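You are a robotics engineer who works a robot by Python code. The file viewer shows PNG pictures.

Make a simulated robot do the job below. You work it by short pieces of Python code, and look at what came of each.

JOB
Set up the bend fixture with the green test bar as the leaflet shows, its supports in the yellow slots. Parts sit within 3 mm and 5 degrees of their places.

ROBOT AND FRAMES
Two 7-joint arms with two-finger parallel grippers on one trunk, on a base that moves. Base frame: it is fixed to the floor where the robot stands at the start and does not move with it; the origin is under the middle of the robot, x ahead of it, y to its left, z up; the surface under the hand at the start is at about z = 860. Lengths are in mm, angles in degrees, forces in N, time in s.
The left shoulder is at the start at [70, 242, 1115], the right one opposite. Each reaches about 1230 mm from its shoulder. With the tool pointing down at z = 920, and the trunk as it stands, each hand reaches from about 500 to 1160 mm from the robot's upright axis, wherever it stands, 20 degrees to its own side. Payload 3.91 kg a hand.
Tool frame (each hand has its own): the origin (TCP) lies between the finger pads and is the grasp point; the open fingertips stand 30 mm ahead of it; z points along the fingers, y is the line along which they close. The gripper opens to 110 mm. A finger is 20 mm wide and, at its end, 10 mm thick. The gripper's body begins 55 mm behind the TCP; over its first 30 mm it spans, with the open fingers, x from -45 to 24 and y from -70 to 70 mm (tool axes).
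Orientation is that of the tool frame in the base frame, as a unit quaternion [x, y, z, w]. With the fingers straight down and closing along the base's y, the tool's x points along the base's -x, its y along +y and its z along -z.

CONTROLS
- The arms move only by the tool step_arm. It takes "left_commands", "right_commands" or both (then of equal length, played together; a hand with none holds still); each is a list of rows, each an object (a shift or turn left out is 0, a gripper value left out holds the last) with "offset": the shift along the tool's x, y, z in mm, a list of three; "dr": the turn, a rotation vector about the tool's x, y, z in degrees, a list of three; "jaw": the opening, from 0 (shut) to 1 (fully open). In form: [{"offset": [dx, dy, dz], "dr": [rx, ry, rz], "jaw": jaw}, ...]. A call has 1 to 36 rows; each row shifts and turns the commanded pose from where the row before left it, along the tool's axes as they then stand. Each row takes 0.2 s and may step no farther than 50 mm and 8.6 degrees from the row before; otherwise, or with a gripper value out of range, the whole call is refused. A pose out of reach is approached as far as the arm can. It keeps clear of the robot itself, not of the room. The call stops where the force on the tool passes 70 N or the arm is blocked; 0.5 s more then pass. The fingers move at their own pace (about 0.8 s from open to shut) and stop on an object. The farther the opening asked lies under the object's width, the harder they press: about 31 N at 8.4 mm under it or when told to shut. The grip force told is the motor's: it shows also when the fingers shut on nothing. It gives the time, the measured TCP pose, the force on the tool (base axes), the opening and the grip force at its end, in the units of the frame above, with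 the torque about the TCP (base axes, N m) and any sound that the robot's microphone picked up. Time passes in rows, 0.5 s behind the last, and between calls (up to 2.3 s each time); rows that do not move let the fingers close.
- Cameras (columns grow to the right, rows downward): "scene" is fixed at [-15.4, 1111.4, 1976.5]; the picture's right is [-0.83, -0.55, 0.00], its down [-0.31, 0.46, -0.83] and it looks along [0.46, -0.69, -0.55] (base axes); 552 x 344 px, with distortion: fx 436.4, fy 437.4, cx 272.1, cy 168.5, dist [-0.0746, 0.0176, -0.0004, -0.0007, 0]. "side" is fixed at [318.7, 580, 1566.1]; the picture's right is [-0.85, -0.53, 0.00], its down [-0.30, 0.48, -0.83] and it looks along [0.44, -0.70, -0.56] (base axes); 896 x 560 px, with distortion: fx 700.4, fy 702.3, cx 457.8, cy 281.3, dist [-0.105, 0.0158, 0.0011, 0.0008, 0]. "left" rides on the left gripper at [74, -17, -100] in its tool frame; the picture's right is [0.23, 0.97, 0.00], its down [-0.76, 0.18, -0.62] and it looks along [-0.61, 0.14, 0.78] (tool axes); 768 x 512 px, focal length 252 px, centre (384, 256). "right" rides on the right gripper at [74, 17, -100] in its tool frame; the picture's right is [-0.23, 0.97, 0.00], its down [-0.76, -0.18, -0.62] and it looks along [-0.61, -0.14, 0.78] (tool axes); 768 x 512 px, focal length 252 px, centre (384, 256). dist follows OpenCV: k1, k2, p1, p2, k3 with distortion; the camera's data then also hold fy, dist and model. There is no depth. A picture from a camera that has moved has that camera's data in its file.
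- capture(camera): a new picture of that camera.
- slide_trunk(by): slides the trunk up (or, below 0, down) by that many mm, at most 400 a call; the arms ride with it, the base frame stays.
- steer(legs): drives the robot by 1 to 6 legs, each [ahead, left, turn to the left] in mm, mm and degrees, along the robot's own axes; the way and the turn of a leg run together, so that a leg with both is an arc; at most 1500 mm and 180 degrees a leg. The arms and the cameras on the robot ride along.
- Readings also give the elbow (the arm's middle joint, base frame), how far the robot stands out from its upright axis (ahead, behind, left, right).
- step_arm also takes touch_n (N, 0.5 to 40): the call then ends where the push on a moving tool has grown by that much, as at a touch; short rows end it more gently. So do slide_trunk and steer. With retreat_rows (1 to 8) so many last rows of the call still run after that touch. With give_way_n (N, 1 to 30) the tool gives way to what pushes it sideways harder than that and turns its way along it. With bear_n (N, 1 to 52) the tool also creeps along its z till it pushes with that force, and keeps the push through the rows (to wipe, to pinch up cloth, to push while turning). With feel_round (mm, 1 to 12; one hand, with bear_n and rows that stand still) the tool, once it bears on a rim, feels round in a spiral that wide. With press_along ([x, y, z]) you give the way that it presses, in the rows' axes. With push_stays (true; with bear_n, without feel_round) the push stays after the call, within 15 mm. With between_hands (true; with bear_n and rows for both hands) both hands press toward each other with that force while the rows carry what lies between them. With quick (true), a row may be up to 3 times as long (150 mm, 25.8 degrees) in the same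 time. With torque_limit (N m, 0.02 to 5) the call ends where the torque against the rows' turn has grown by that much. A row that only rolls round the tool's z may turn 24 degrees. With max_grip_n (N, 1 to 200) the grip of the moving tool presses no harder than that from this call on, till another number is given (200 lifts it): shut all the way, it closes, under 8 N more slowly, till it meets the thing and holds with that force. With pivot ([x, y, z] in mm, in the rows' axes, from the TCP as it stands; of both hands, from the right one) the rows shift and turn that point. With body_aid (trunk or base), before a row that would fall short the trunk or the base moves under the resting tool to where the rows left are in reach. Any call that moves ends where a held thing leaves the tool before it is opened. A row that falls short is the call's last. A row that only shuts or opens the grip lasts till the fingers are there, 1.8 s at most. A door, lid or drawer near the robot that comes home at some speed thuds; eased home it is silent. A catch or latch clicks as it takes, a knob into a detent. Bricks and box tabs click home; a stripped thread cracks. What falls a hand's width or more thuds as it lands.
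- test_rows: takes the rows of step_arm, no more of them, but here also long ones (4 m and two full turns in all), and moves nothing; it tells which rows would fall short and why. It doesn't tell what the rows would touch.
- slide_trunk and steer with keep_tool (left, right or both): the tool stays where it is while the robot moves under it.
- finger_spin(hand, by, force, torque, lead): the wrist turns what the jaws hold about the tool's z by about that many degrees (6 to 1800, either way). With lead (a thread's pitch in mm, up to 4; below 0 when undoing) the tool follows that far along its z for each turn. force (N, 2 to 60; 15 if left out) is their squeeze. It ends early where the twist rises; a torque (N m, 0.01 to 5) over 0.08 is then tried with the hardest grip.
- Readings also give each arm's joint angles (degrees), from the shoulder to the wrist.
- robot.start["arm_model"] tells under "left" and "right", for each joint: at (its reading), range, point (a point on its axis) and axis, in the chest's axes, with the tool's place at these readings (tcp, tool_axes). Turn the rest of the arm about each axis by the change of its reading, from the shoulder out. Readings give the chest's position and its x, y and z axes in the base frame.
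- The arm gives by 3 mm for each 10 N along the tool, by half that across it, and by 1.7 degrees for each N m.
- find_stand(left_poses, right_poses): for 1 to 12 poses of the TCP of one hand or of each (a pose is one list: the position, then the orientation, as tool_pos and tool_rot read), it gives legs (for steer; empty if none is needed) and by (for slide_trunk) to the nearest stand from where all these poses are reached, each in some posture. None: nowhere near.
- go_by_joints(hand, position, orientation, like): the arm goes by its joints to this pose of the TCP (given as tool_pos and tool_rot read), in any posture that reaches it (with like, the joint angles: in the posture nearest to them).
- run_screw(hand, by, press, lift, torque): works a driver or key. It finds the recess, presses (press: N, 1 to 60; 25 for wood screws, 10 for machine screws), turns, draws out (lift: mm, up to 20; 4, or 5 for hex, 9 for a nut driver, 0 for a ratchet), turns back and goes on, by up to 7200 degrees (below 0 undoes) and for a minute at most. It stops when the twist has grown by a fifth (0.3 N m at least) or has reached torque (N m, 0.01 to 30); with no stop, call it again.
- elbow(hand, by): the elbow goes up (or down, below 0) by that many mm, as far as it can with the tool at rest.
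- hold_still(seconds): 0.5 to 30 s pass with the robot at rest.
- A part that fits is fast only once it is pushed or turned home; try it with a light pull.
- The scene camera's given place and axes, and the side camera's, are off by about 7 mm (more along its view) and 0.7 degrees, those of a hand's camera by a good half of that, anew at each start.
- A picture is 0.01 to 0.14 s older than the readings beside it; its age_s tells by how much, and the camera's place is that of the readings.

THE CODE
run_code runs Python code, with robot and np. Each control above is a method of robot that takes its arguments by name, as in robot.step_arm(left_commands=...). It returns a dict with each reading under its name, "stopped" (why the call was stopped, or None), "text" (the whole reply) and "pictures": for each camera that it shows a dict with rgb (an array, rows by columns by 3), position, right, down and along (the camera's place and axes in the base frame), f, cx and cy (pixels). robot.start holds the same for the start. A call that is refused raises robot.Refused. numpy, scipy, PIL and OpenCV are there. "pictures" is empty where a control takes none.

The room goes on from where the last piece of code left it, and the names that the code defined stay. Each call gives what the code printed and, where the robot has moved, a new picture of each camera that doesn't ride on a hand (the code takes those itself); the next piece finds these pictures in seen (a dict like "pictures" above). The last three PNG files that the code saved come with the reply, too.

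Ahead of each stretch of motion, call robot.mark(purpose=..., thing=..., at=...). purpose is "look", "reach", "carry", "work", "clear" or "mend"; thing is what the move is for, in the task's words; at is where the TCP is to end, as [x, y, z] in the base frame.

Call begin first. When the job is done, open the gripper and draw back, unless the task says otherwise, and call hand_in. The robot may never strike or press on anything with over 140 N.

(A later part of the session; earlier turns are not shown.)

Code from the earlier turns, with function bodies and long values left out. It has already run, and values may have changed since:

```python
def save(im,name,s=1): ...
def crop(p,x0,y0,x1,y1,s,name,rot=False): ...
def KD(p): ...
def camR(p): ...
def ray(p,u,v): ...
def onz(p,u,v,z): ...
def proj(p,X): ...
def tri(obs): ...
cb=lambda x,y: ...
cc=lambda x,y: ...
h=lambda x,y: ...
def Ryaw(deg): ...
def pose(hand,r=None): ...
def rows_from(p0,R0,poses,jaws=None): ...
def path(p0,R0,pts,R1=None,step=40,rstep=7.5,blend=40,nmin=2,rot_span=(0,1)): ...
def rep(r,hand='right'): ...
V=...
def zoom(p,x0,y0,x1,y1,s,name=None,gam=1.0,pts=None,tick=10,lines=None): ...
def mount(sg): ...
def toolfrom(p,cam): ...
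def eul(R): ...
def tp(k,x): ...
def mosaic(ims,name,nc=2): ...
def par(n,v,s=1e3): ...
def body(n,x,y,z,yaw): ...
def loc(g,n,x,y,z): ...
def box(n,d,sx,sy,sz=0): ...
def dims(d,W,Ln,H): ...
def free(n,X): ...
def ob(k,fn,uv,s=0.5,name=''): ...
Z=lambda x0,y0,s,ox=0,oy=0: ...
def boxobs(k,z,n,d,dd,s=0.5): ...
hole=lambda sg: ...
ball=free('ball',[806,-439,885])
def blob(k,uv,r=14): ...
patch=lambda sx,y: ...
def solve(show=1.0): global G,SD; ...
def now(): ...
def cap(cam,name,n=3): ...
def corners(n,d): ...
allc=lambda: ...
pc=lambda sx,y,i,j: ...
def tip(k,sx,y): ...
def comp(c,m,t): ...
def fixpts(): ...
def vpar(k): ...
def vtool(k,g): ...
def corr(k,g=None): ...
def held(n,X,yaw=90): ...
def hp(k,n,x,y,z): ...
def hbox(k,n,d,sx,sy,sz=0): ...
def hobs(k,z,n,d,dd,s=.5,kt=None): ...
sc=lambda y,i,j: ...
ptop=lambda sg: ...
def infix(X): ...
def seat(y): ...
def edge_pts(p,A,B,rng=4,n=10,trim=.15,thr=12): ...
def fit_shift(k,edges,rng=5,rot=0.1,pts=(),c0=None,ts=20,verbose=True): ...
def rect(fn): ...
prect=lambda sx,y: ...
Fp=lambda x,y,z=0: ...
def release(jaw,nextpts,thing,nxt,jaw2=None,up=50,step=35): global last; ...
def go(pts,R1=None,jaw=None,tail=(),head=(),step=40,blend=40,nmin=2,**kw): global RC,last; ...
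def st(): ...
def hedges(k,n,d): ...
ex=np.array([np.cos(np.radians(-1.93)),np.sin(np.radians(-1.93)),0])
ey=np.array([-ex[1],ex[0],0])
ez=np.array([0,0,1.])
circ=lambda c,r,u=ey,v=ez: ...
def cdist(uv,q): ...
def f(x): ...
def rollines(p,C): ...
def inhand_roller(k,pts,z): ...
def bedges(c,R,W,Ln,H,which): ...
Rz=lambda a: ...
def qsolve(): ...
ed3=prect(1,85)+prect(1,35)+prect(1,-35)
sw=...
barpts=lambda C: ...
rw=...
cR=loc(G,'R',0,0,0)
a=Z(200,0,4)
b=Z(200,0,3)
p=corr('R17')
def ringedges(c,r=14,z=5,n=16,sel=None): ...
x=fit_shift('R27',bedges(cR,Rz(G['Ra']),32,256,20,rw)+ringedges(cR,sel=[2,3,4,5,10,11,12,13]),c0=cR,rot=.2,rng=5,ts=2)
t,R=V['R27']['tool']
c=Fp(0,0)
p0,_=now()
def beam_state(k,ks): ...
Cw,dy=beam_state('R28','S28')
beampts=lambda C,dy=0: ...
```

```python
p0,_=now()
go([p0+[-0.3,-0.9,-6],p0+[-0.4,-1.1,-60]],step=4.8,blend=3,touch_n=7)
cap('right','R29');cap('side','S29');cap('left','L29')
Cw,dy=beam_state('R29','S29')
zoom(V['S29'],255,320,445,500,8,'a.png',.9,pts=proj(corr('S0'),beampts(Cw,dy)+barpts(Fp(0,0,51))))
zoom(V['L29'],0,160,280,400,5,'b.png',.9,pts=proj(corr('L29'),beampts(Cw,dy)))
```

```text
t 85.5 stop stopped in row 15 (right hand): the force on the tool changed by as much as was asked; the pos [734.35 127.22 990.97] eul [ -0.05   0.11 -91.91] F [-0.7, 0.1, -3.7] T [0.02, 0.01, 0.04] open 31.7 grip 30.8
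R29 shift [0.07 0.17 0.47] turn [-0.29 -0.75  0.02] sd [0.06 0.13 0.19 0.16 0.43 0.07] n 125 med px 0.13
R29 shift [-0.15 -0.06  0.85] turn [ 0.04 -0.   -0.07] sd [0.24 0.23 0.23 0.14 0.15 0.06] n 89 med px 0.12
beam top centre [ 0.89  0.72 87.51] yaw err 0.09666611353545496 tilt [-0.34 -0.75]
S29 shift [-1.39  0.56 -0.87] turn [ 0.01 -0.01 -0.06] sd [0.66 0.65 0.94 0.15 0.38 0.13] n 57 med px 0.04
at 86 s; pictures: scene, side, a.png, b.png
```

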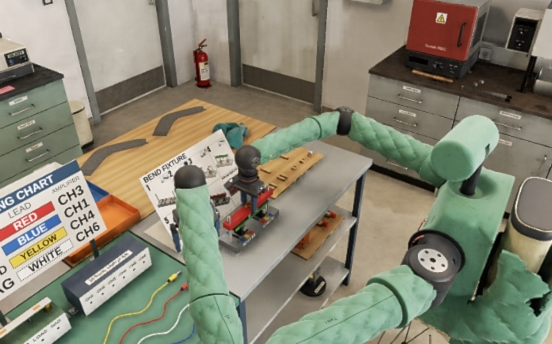

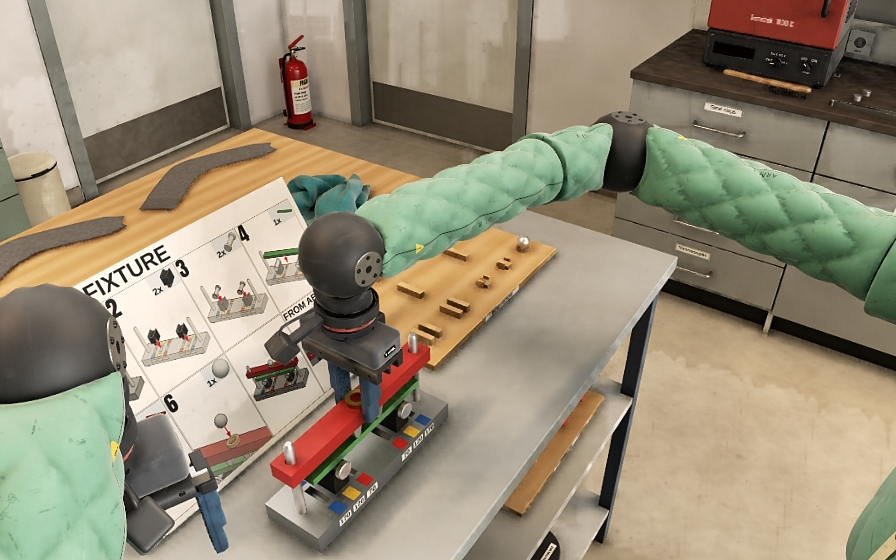

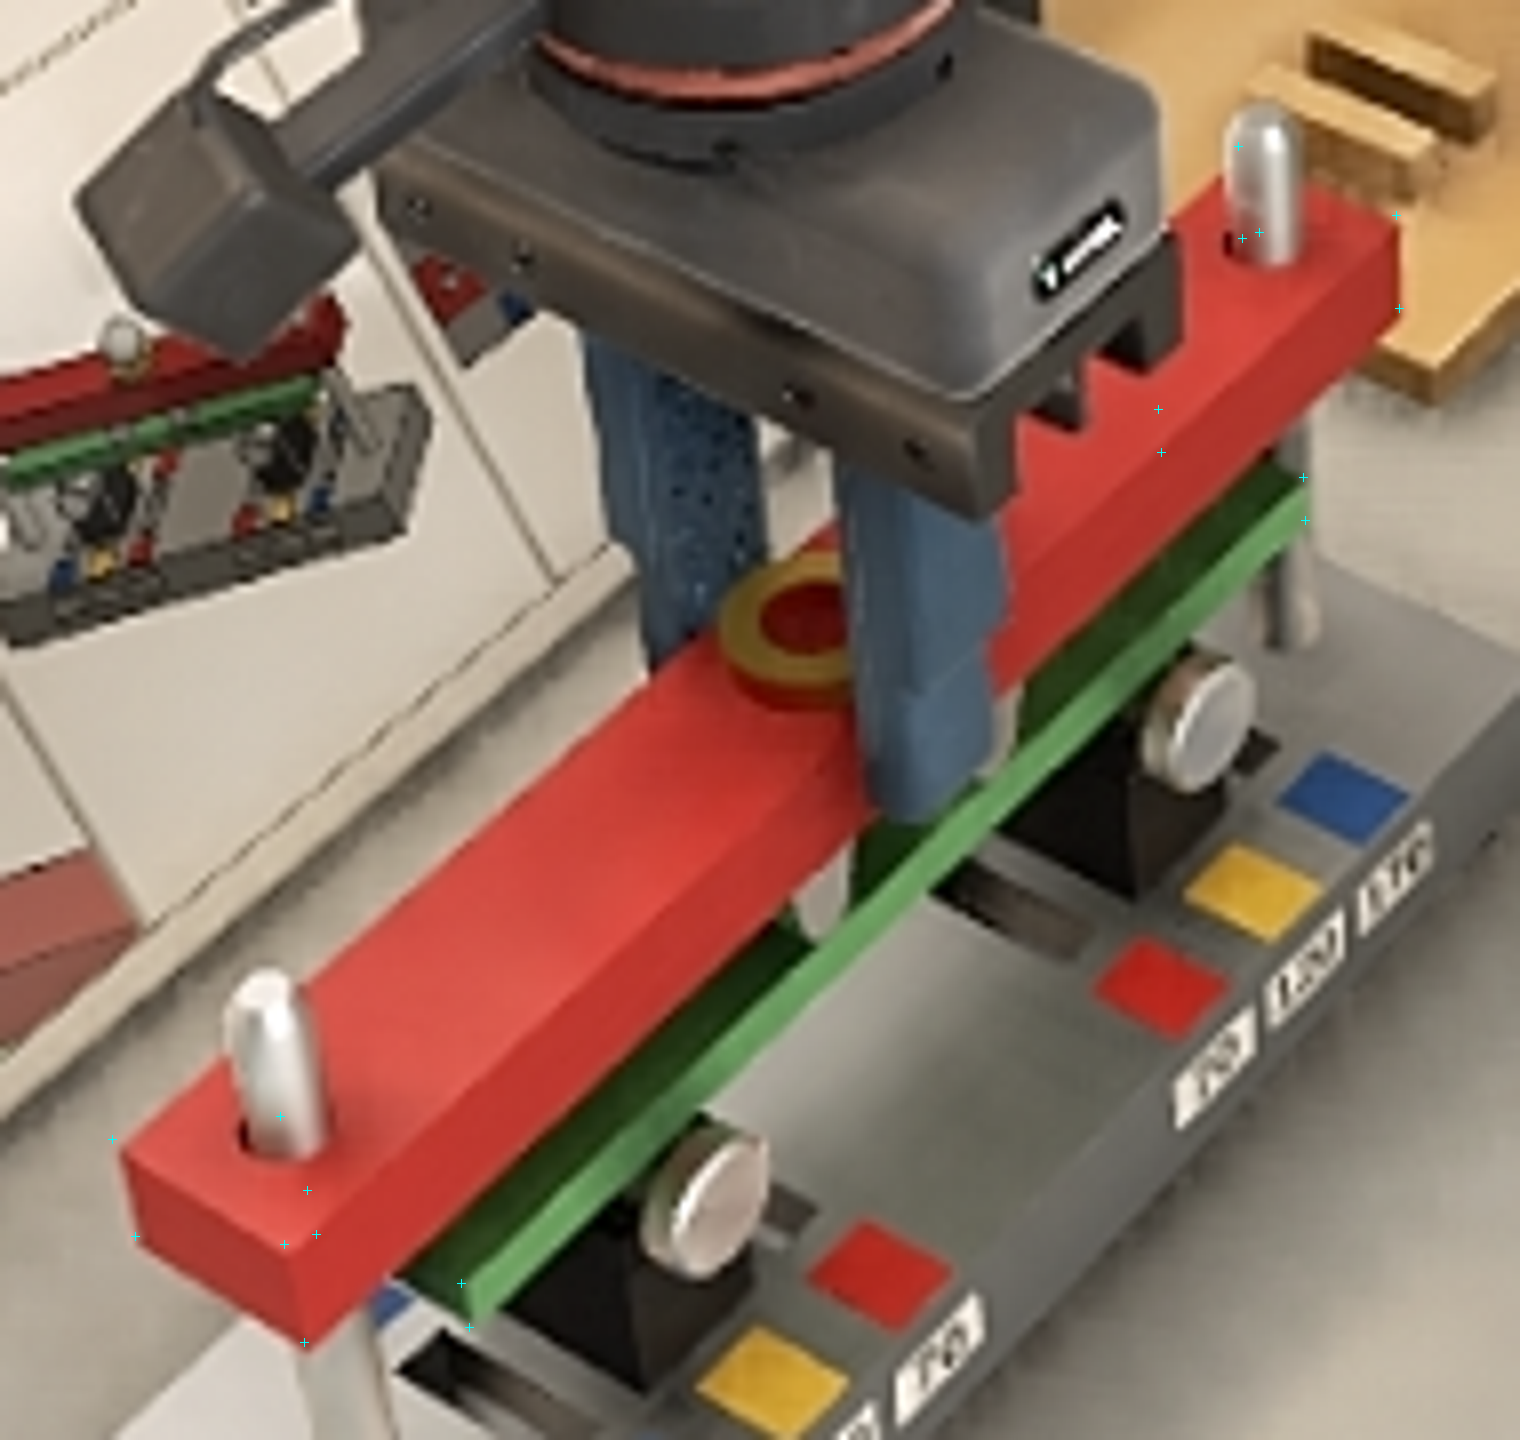

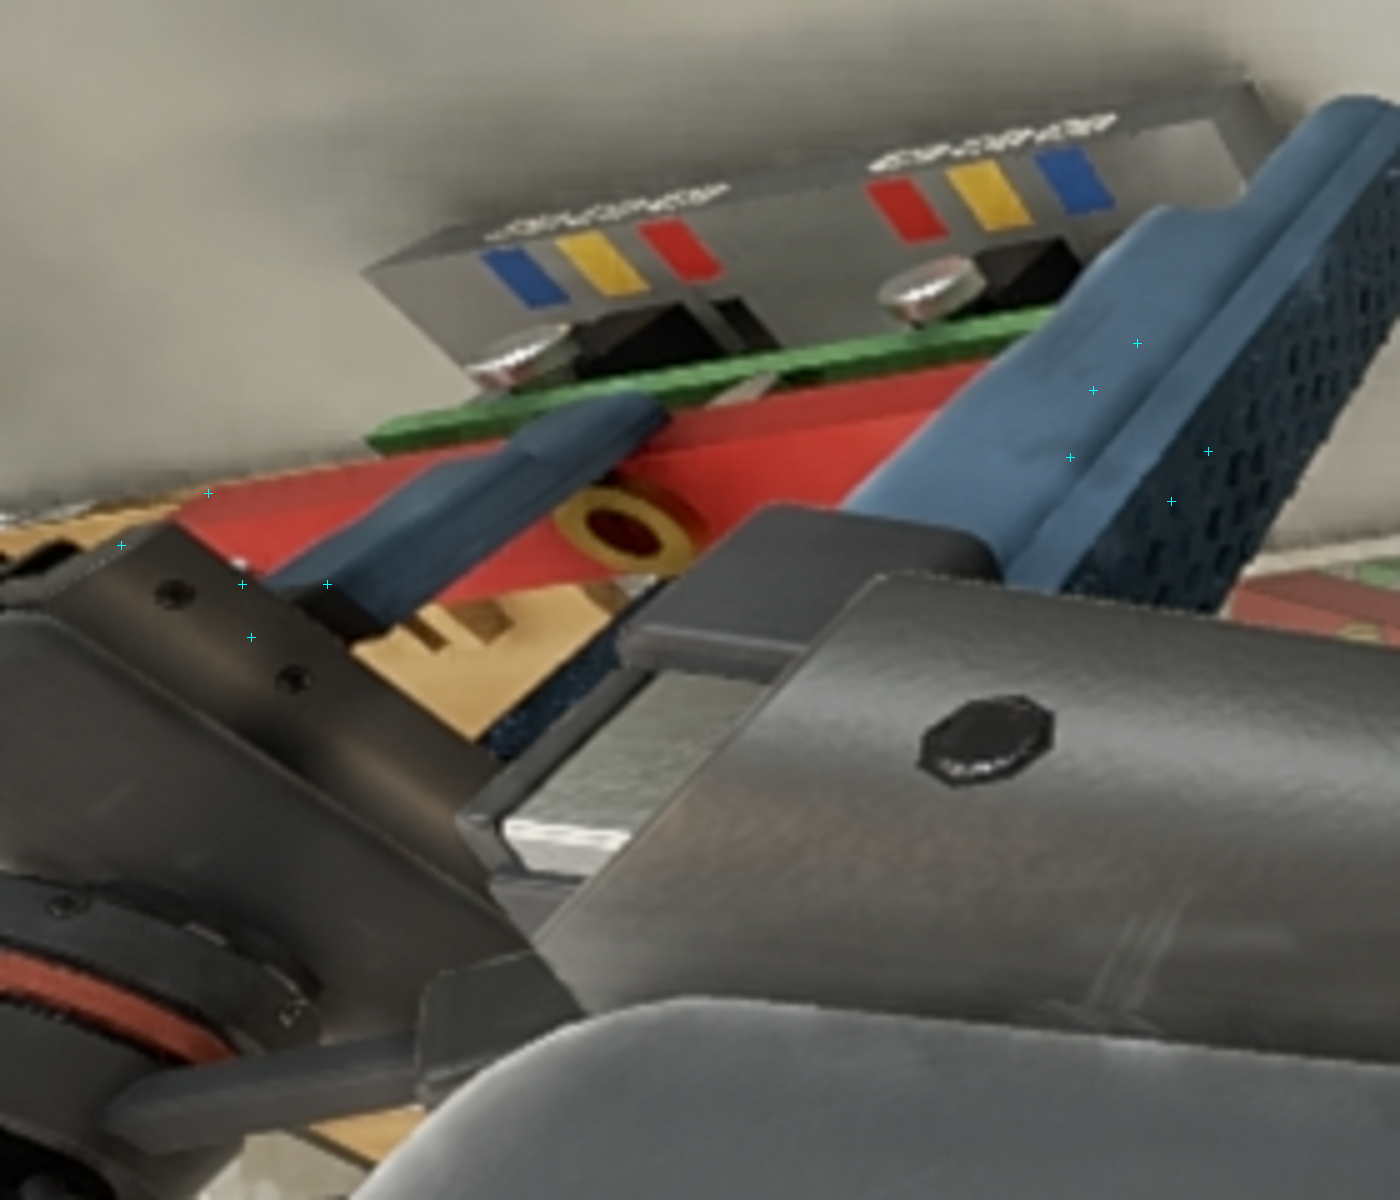

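```python
p0,R0=now();B0=ball(G)
robot.mark(purpose='clear',thing='red loading beam',at=[float(v) for v in p0+[0,0,48]])
last=robot.step_arm(right_commands=[{'jaw':0.46}]); st()
robot.mark(purpose='reach',thing='ball',at=[float(B0[0]),float(B0[1]),912.5])
go([p0+[0,0,50],[790,30,1045],[B0[0],B0[1],975],[B0[0],B0[1],938]],step=40,blend=30)
cap('right','R30');cap('side','S30')
def sphere_line(p,C,r):
    v=C-p['position'];D=np.linalg.norm(v);v/=D;u=np.cross(v,ex);u/=np.linalg.norm(u);w=np.cross(v,u)
    return proj(p,circ(C-v*r*r/D,r*np.sqrt(1-r*r/D/D),u,w))
zoom(V['R30'],310,140,470,290,9,'a.png',.8,lines=[sphere_line(corr('R30'),B0,12)])
zoom(V['S30'],255,320,455,520,7,'b.png',.9,pts=proj(corr('S0'),beampts(Fp(0,0,86))+barpts(Fp(0,0,51))))
zoom(V['S30'],490,200,560,270,14,'c.png',.8)
```

```text
t 86.0 stop  pos [733.89 126.59 990.58] eul [ -0.06   0.03 -91.95] F [-0.2, -0.4, -0.6] T [0.03, 0.0, 0.02] open 50.7 grip 0.1
   right_mean force [-0.16, -0.14, -1.46]
t 90.6 stop  pos [ 793.22 -436.44  937.29] eul [ -0.08   0.03 -91.89] F [-0.3, 0.7, -0.7] T [-0.02, 0.0, 0.02] open 50.7 grip 0.0
at 91 s; pictures: scene, side, a.png, b.png, c.png
```

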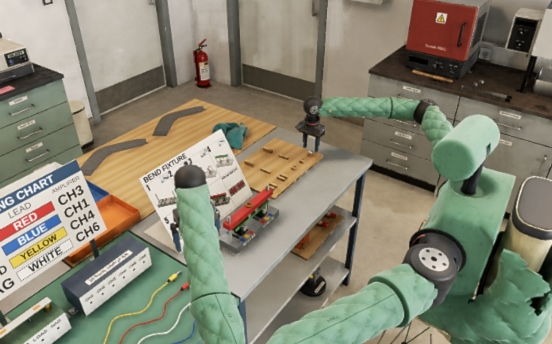

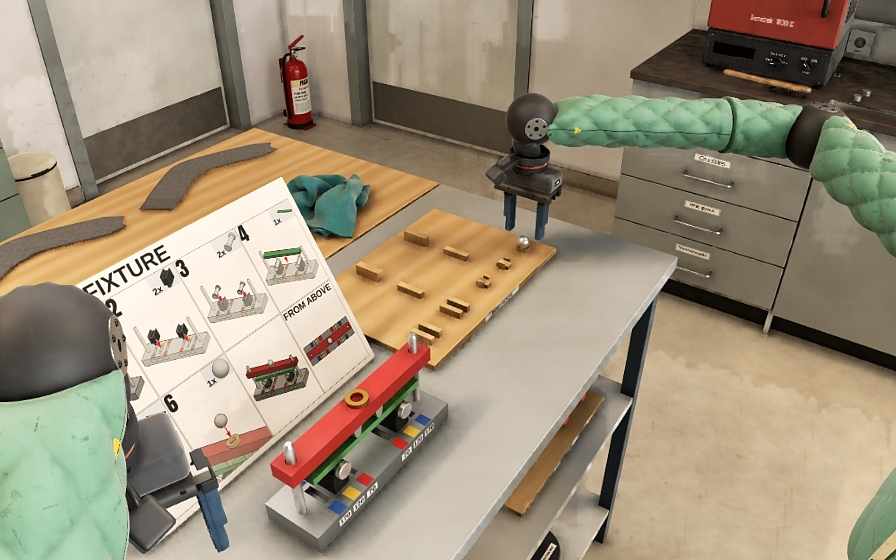

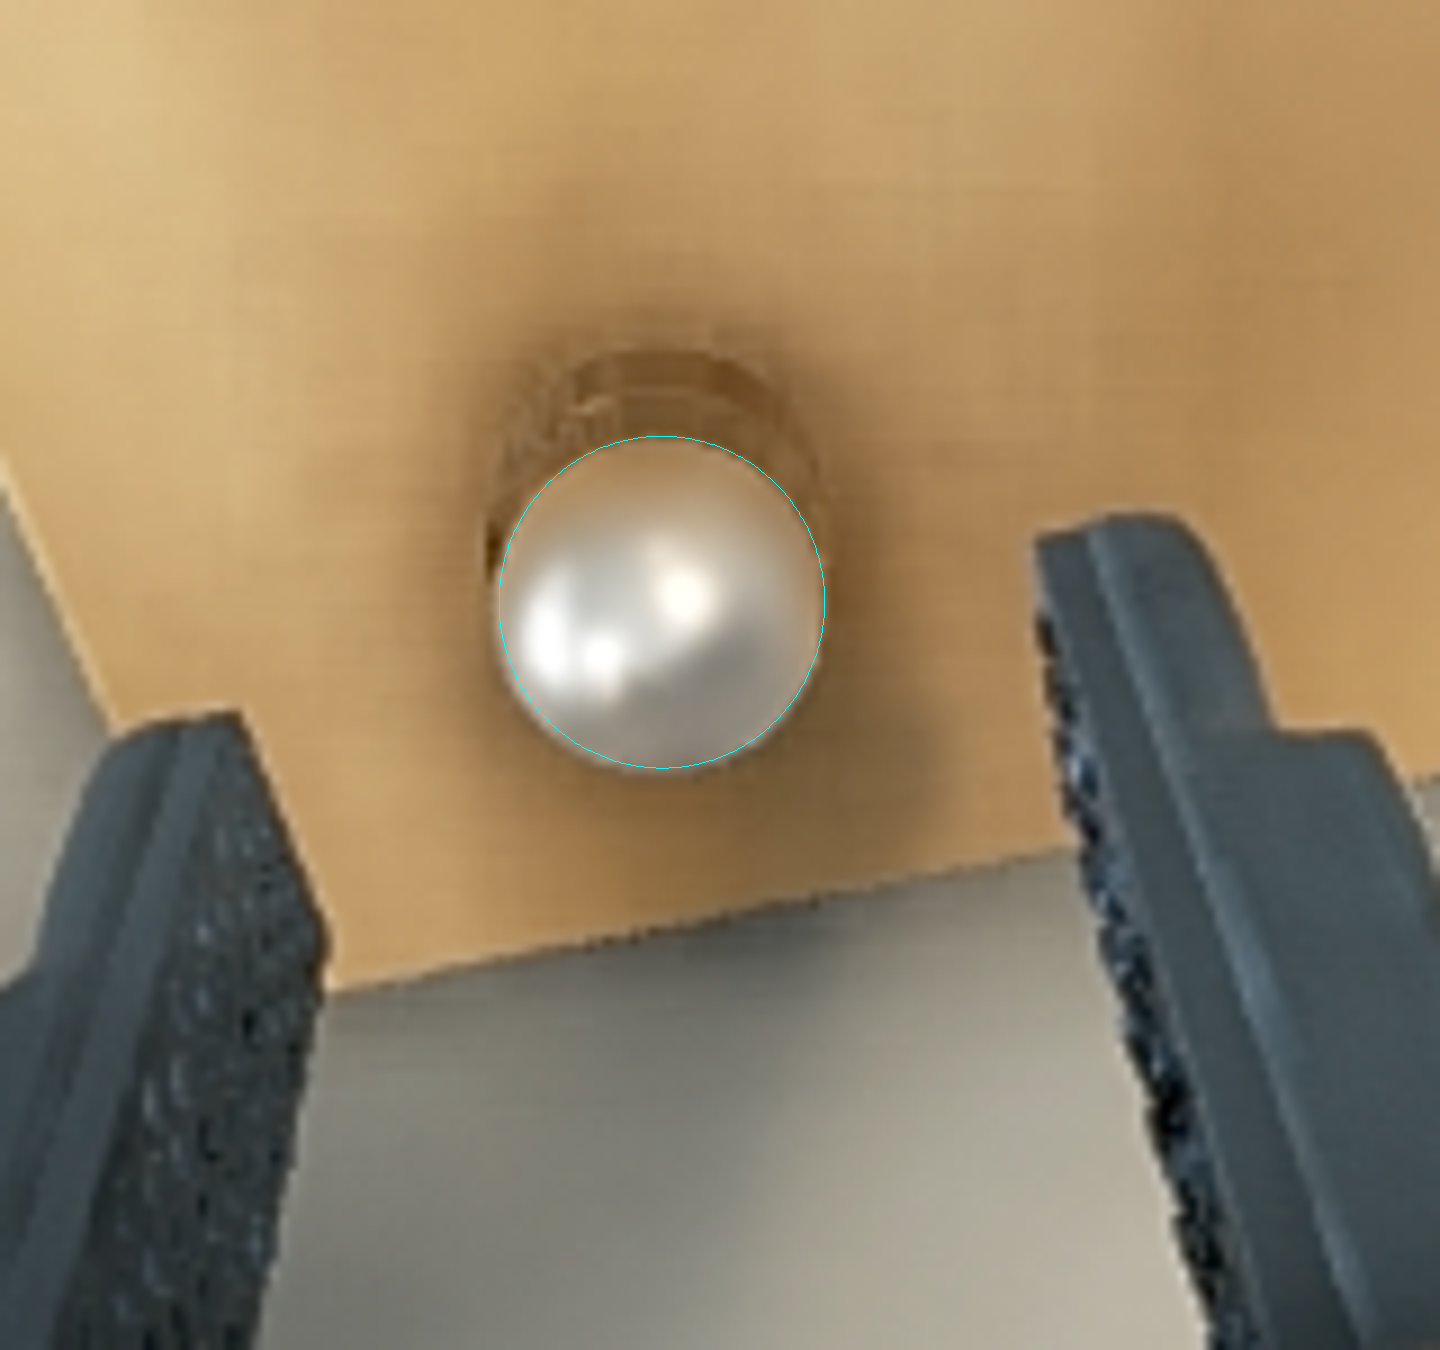

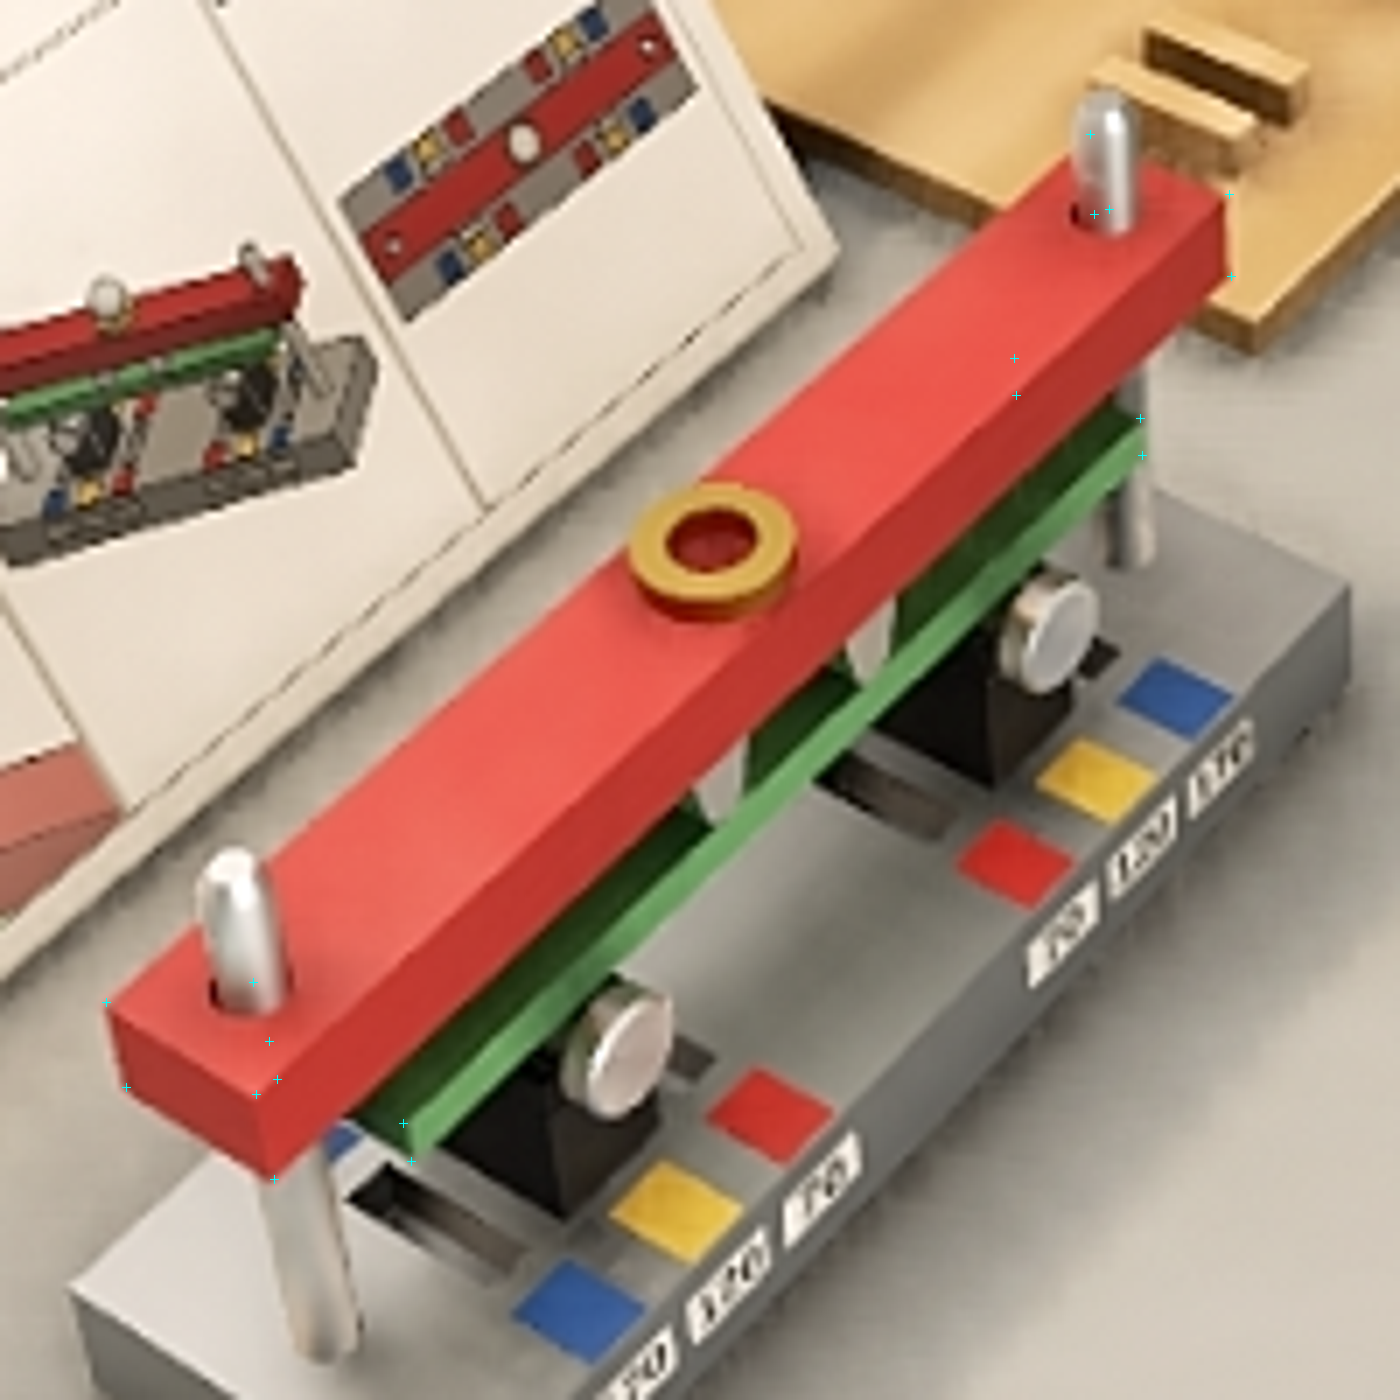

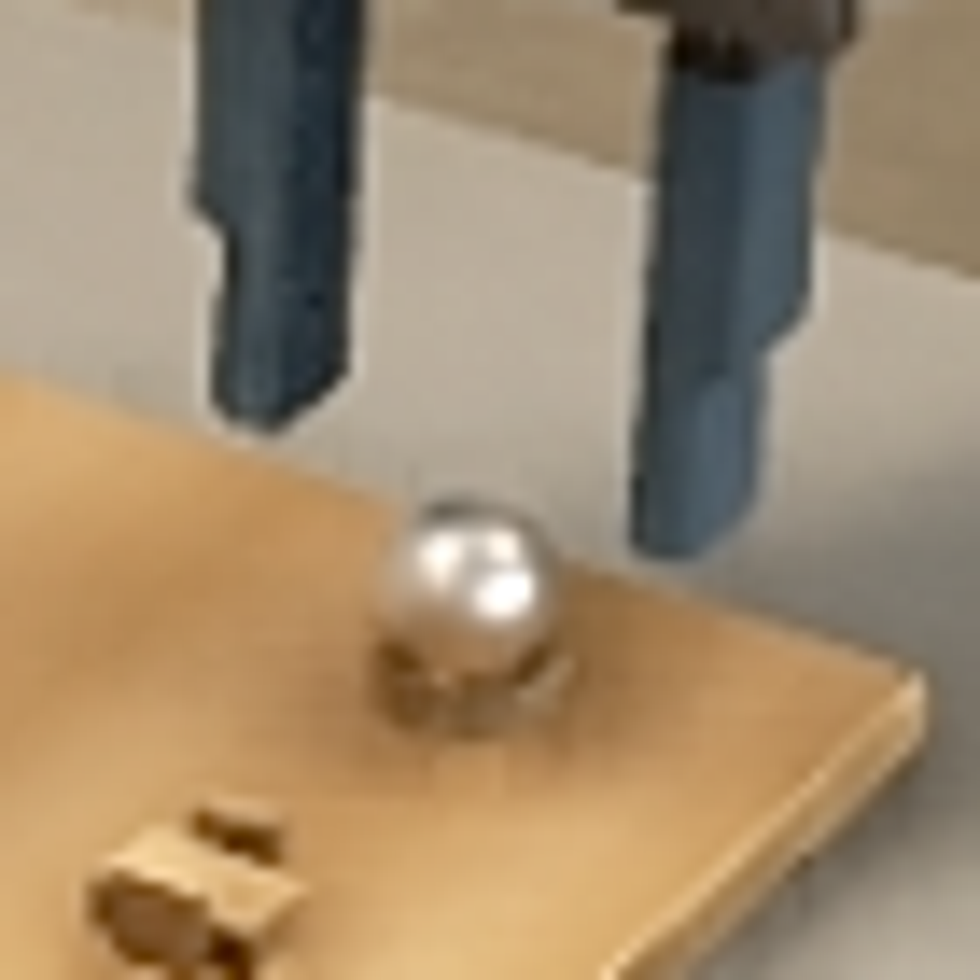

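```python
go([[B0[0]-0.3,B0[1]-0.2,912.2]],step=12,jaw=0.36,tail=[{'jaw':0}])
cap('right','R31');cap('side','S31')
zoom(V['R31'],310,150,470,300,9,'a.png',.8,lines=[sphere_line(corr('R31'),tp('R31',[0,0,24]),12.2)])
zoom(V['S31'],490,200,560,270,14,'c.png',.8)
```

```text
t 92.2 stop  pos [ 794.39 -436.24  911.25] eul [ -0.04  -0.03 -91.9 ] F [-0.2, -0.6, 0.5] T [-0.02, 0.02, 0.02] open 22.3 grip 31.2
at 92 s; pictures: scene, side, a.png, c.png
```

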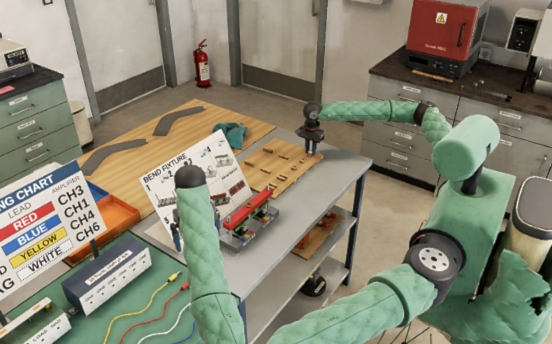

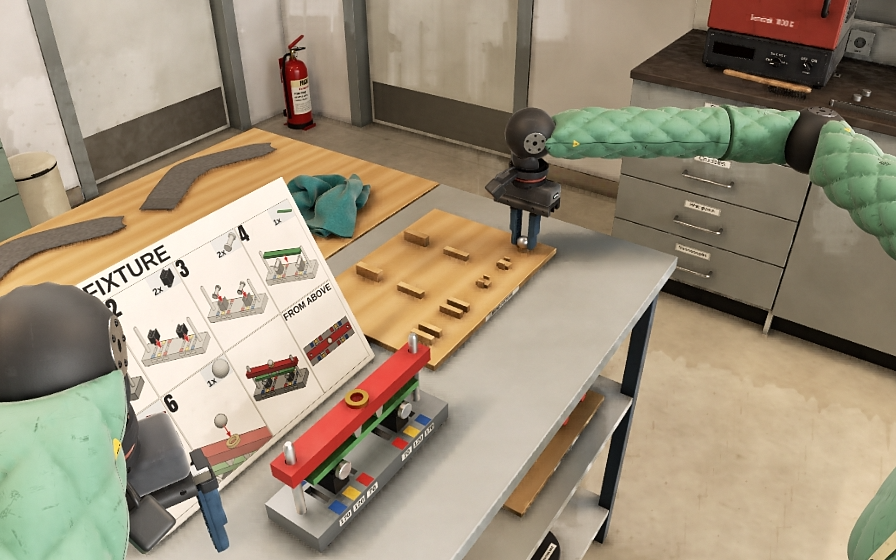

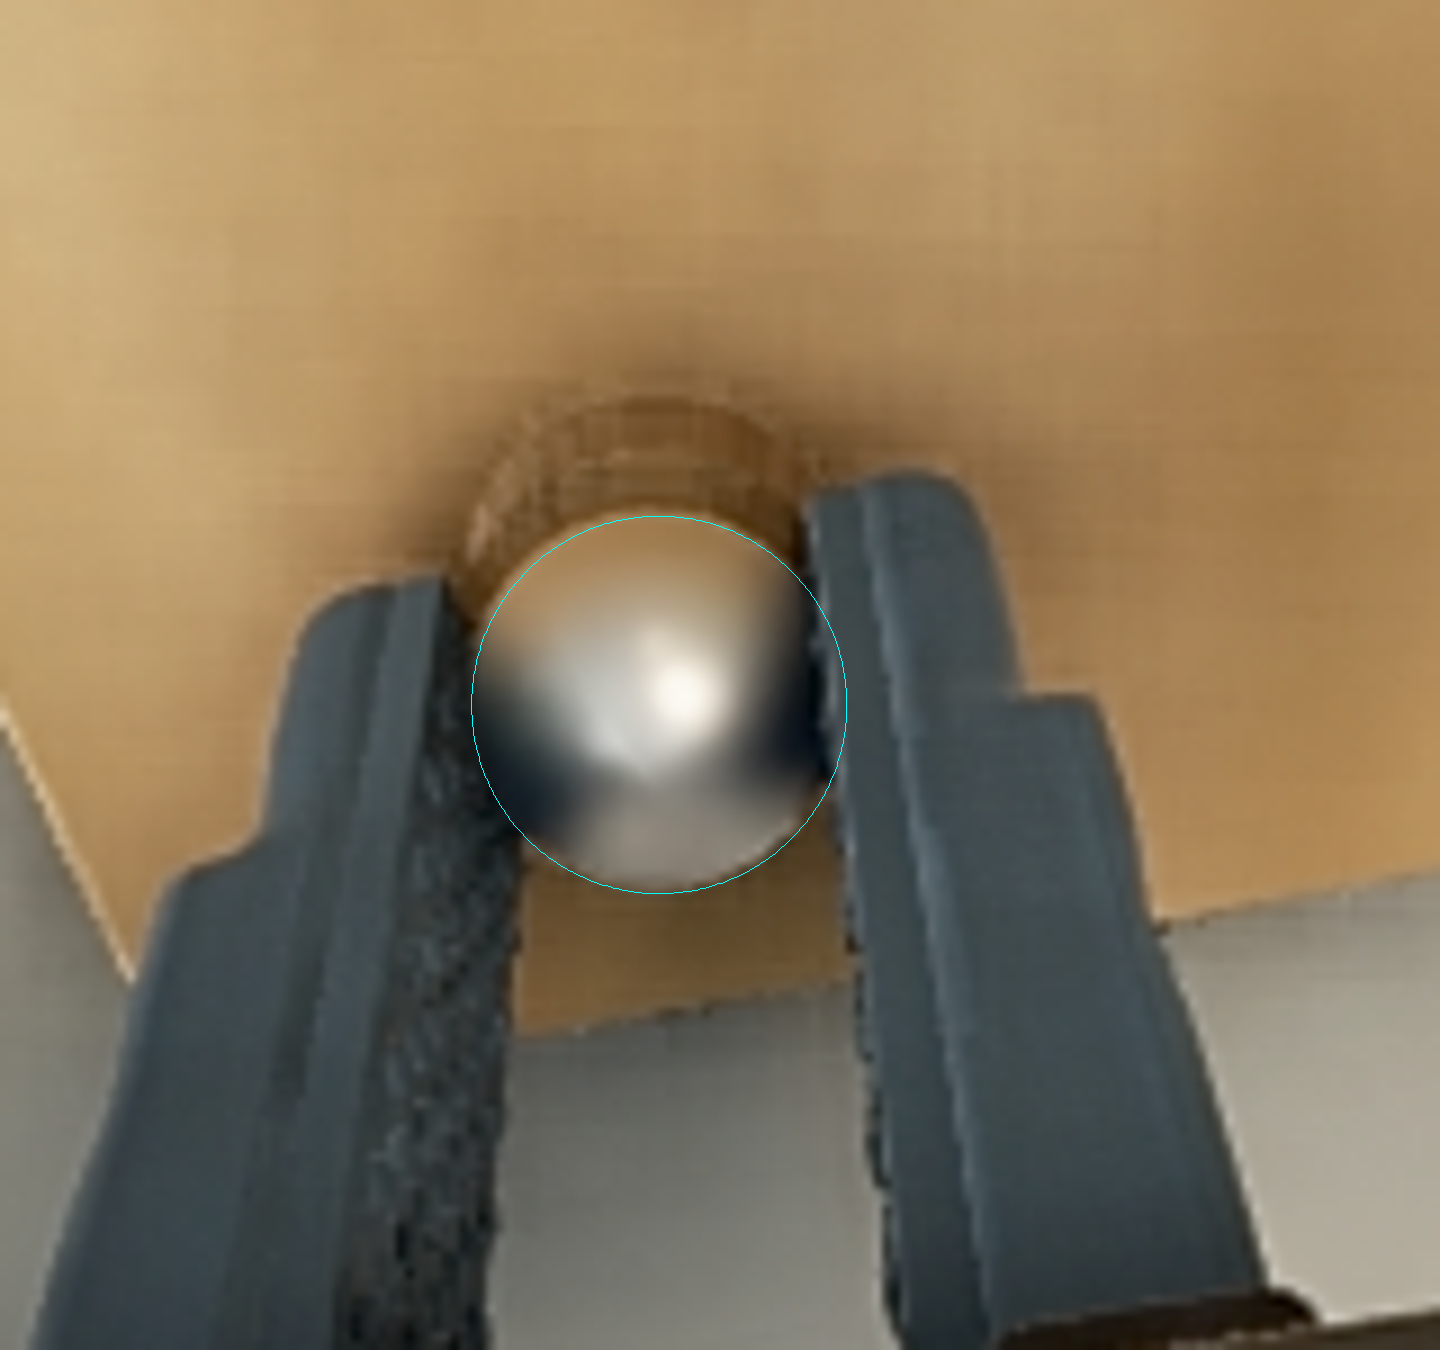

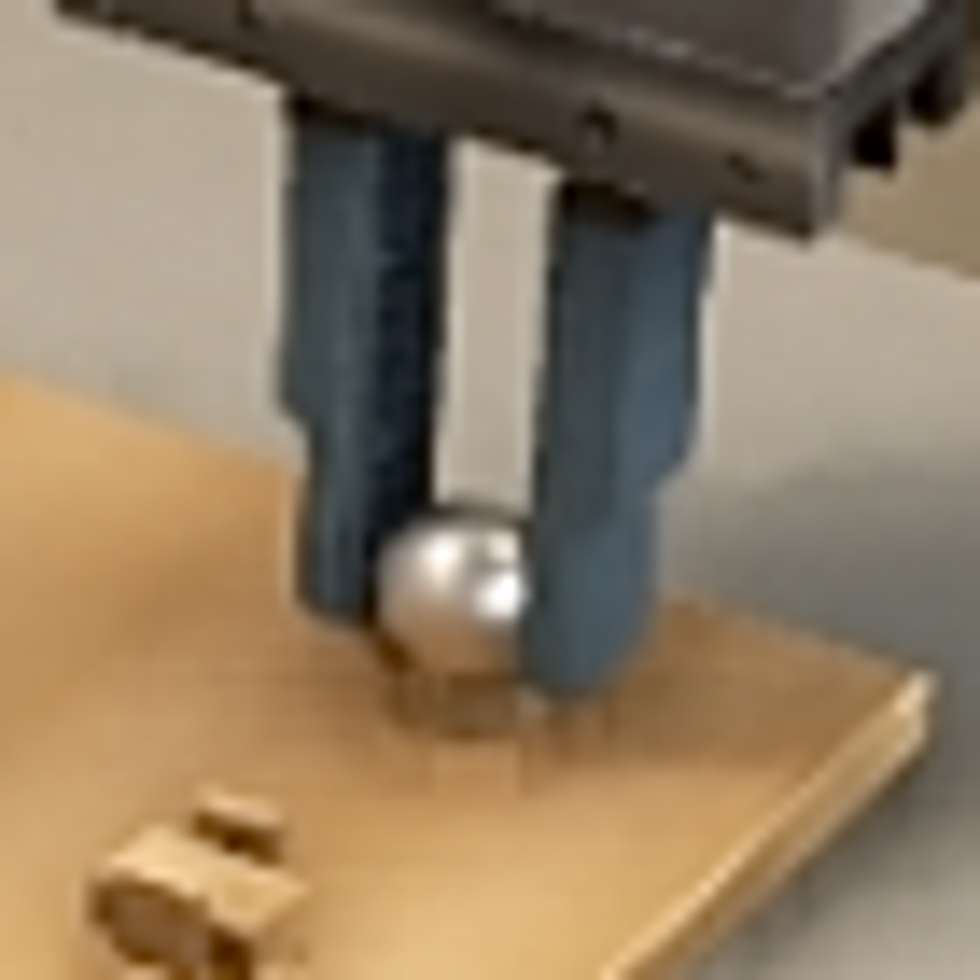

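```python
c=Fp(0.3,0.7);p0,_=now()
robot.mark(purpose='carry',thing='ball',at=[float(c[0]),float(c[1]),1015])
go([p0+[0,0,55],[765,-20,1058],[c[0],c[1]-.4,1060],[c[0],c[1]-.4,1040]],blend=35,step=38)
cap('right','R32');cap('side','S32')
hb=[0.4,0,24]
cB=Fp(0.3,0.7,86)
x=fit_shift('R32',bedges(cB,Rz(G['Fa']),32,256,20,rw[:4])+ringedges(cB,sel=[1,2,3,4,5,6,7]),c0=cB,rot=.3,rng=5,ts=2)
print('ball over ring top',tp('R32',hb)-(cB+x[:3]+[0,0,5]))
zoom(V['R32'],310,140,470,290,9,'a.png',.8,lines=[sphere_line(corr('R32'),tp('R32',hb),12.2),proj(corr('R32'),circ(cB+x[:3]+[0,0,5],14,ex,ey))])
zoom(V['S32'],320,345,390,415,14,'c.png',.8,lines=[sphere_line(corr('S0'),tp('R32',hb)-x[:3],12.2),proj(corr('S0'),circ(cB+[0,0,5],14,ex,ey))])
```

```text
t 97.2 stop  pos [ 734.56  128.38 1039.45] eul [ -0.23   0.02 -91.97] F [0.2, -0.2, -1.9] T [-0.01, 0.06, -0.02] open 22.3 grip 30.8
R32 shift [0.22 0.05 0.6 ] turn [ 0.09 -0.02 -0.18] sd [0.09 0.18 0.53 0.3  0.28 0.07] n 107 med px 0.12
ball over ring top [-0.02  0.98 33.76]
at 97 s; pictures: scene, side, a.png, c.png
```

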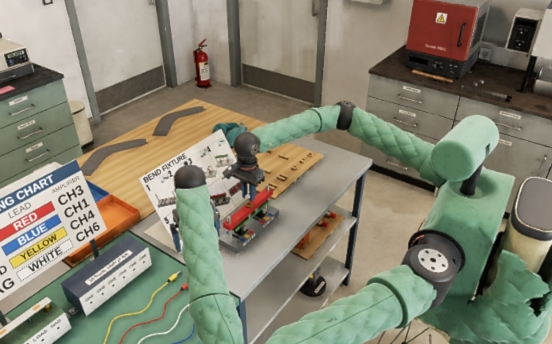

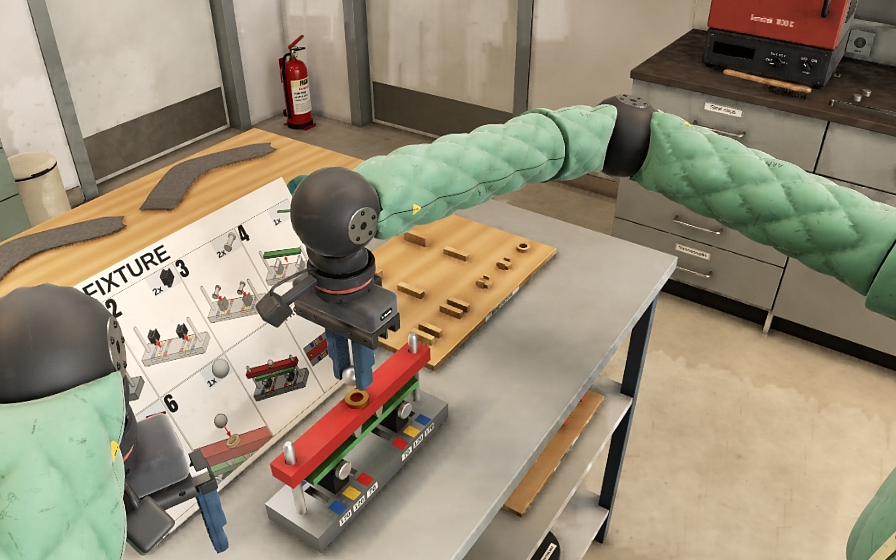

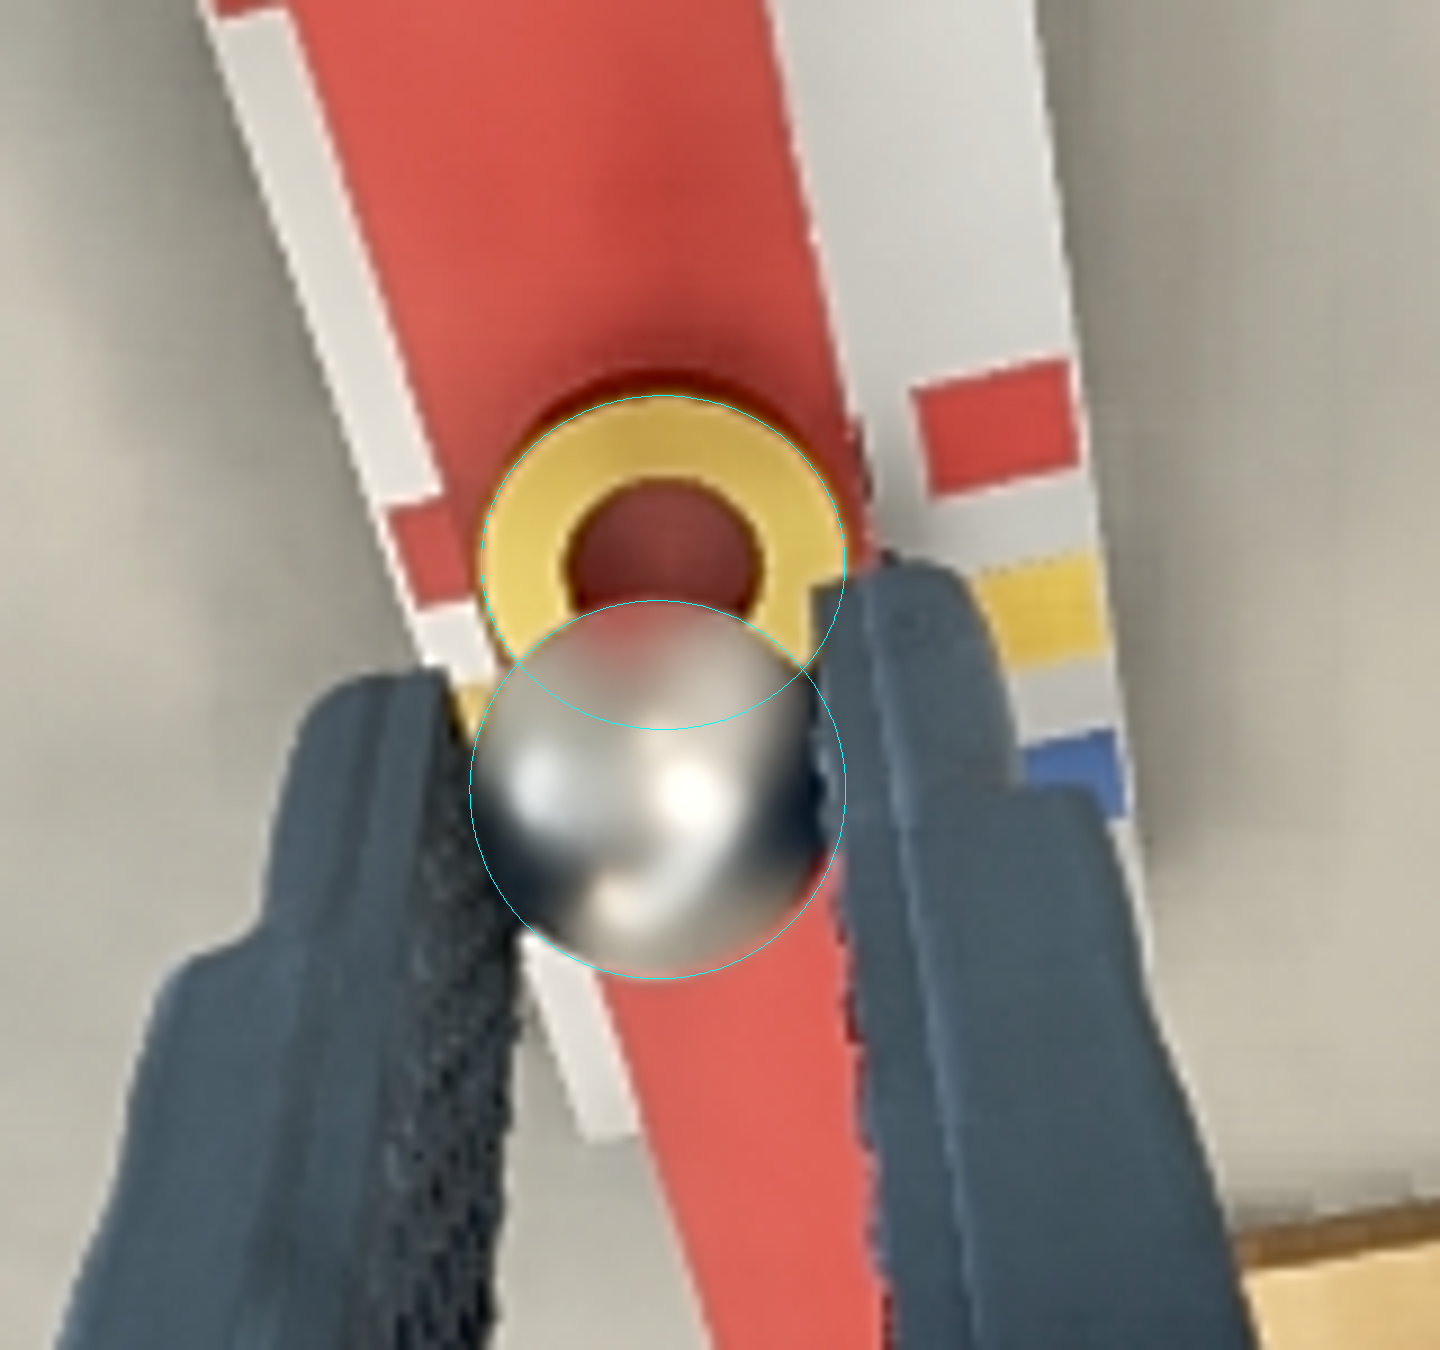

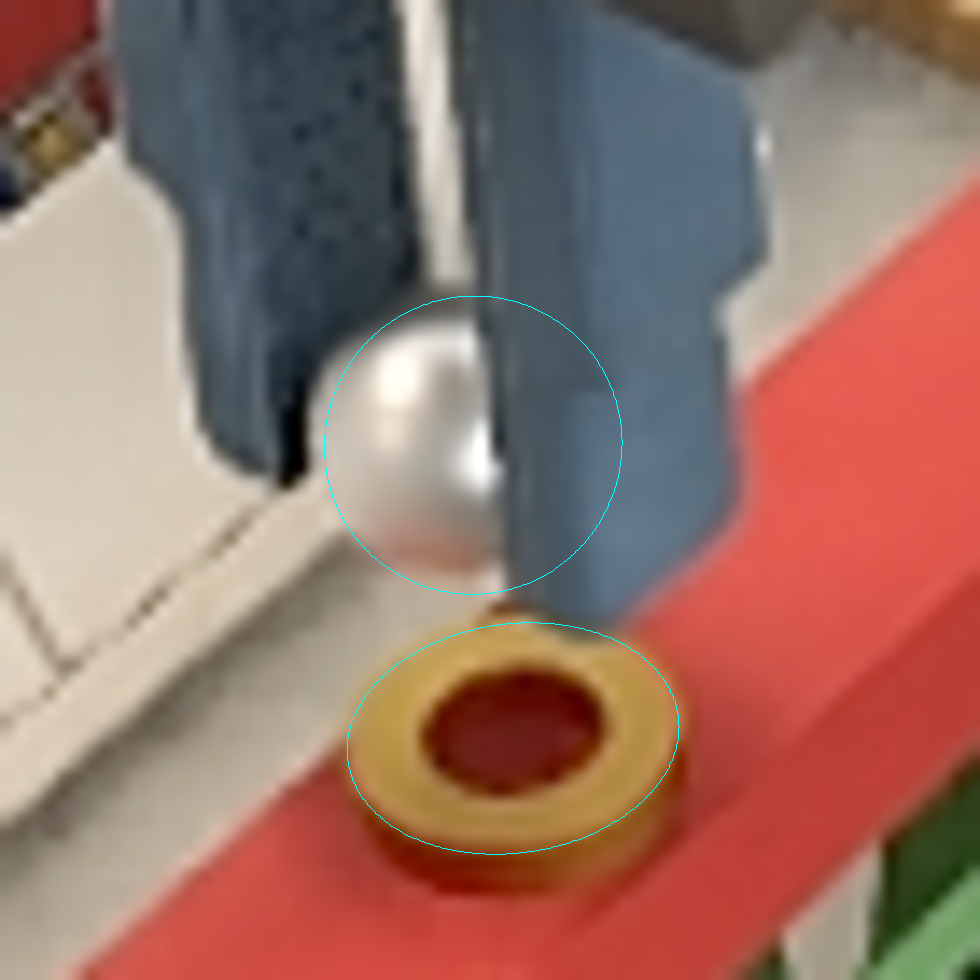

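```python
p0,_=now()
go([p0+[-0.3,-1.0,-8],p0+[-0.3,-1.0,-26.5]],step=4,blend=3,touch_n=3)
cap('right','R33');cap('side','S33')
x=fit_shift('R33',bedges(cB,Rz(G['Fa']),32,256,20,rw[:4])+ringedges(cB,sel=[2,3,4,5])+ed3,c0=cB,rot=.2,rng=5,ts=2)
print('ball over ring top',tp('R33',hb)-(cB+x[:3]+[0,0,5]))
mosaic([zoom(V['R33'],310,140,470,290,6,gam=.8,lines=[sphere_line(corr('R33'),tp('R33',hb),12.2)]),zoom(V['S33'],320,350,390,420,12,gam=.8,lines=[sphere_line(corr('S0'),cB+[0,0,14.6],12.2)])],'a.png')
```

```text
t 99.3 stop  pos [ 734.69  126.48 1014.22] eul [ -0.22  -0.04 -91.97] F [-0.4, -0.2, 0.0] T [0.02, 0.0, 0.0] open 22.3 grip 31.3
R33 shift [ 1.1  -1.37  0.37] turn [ 0.39  0.15 -0.03] sd [0.06 0.09 0.18 0.05 0.05 0.05] n 190 med px 0.14
ball over ring top [-0.77  0.49  8.76]
at 99 s; pictures: scene, side, a.png
```

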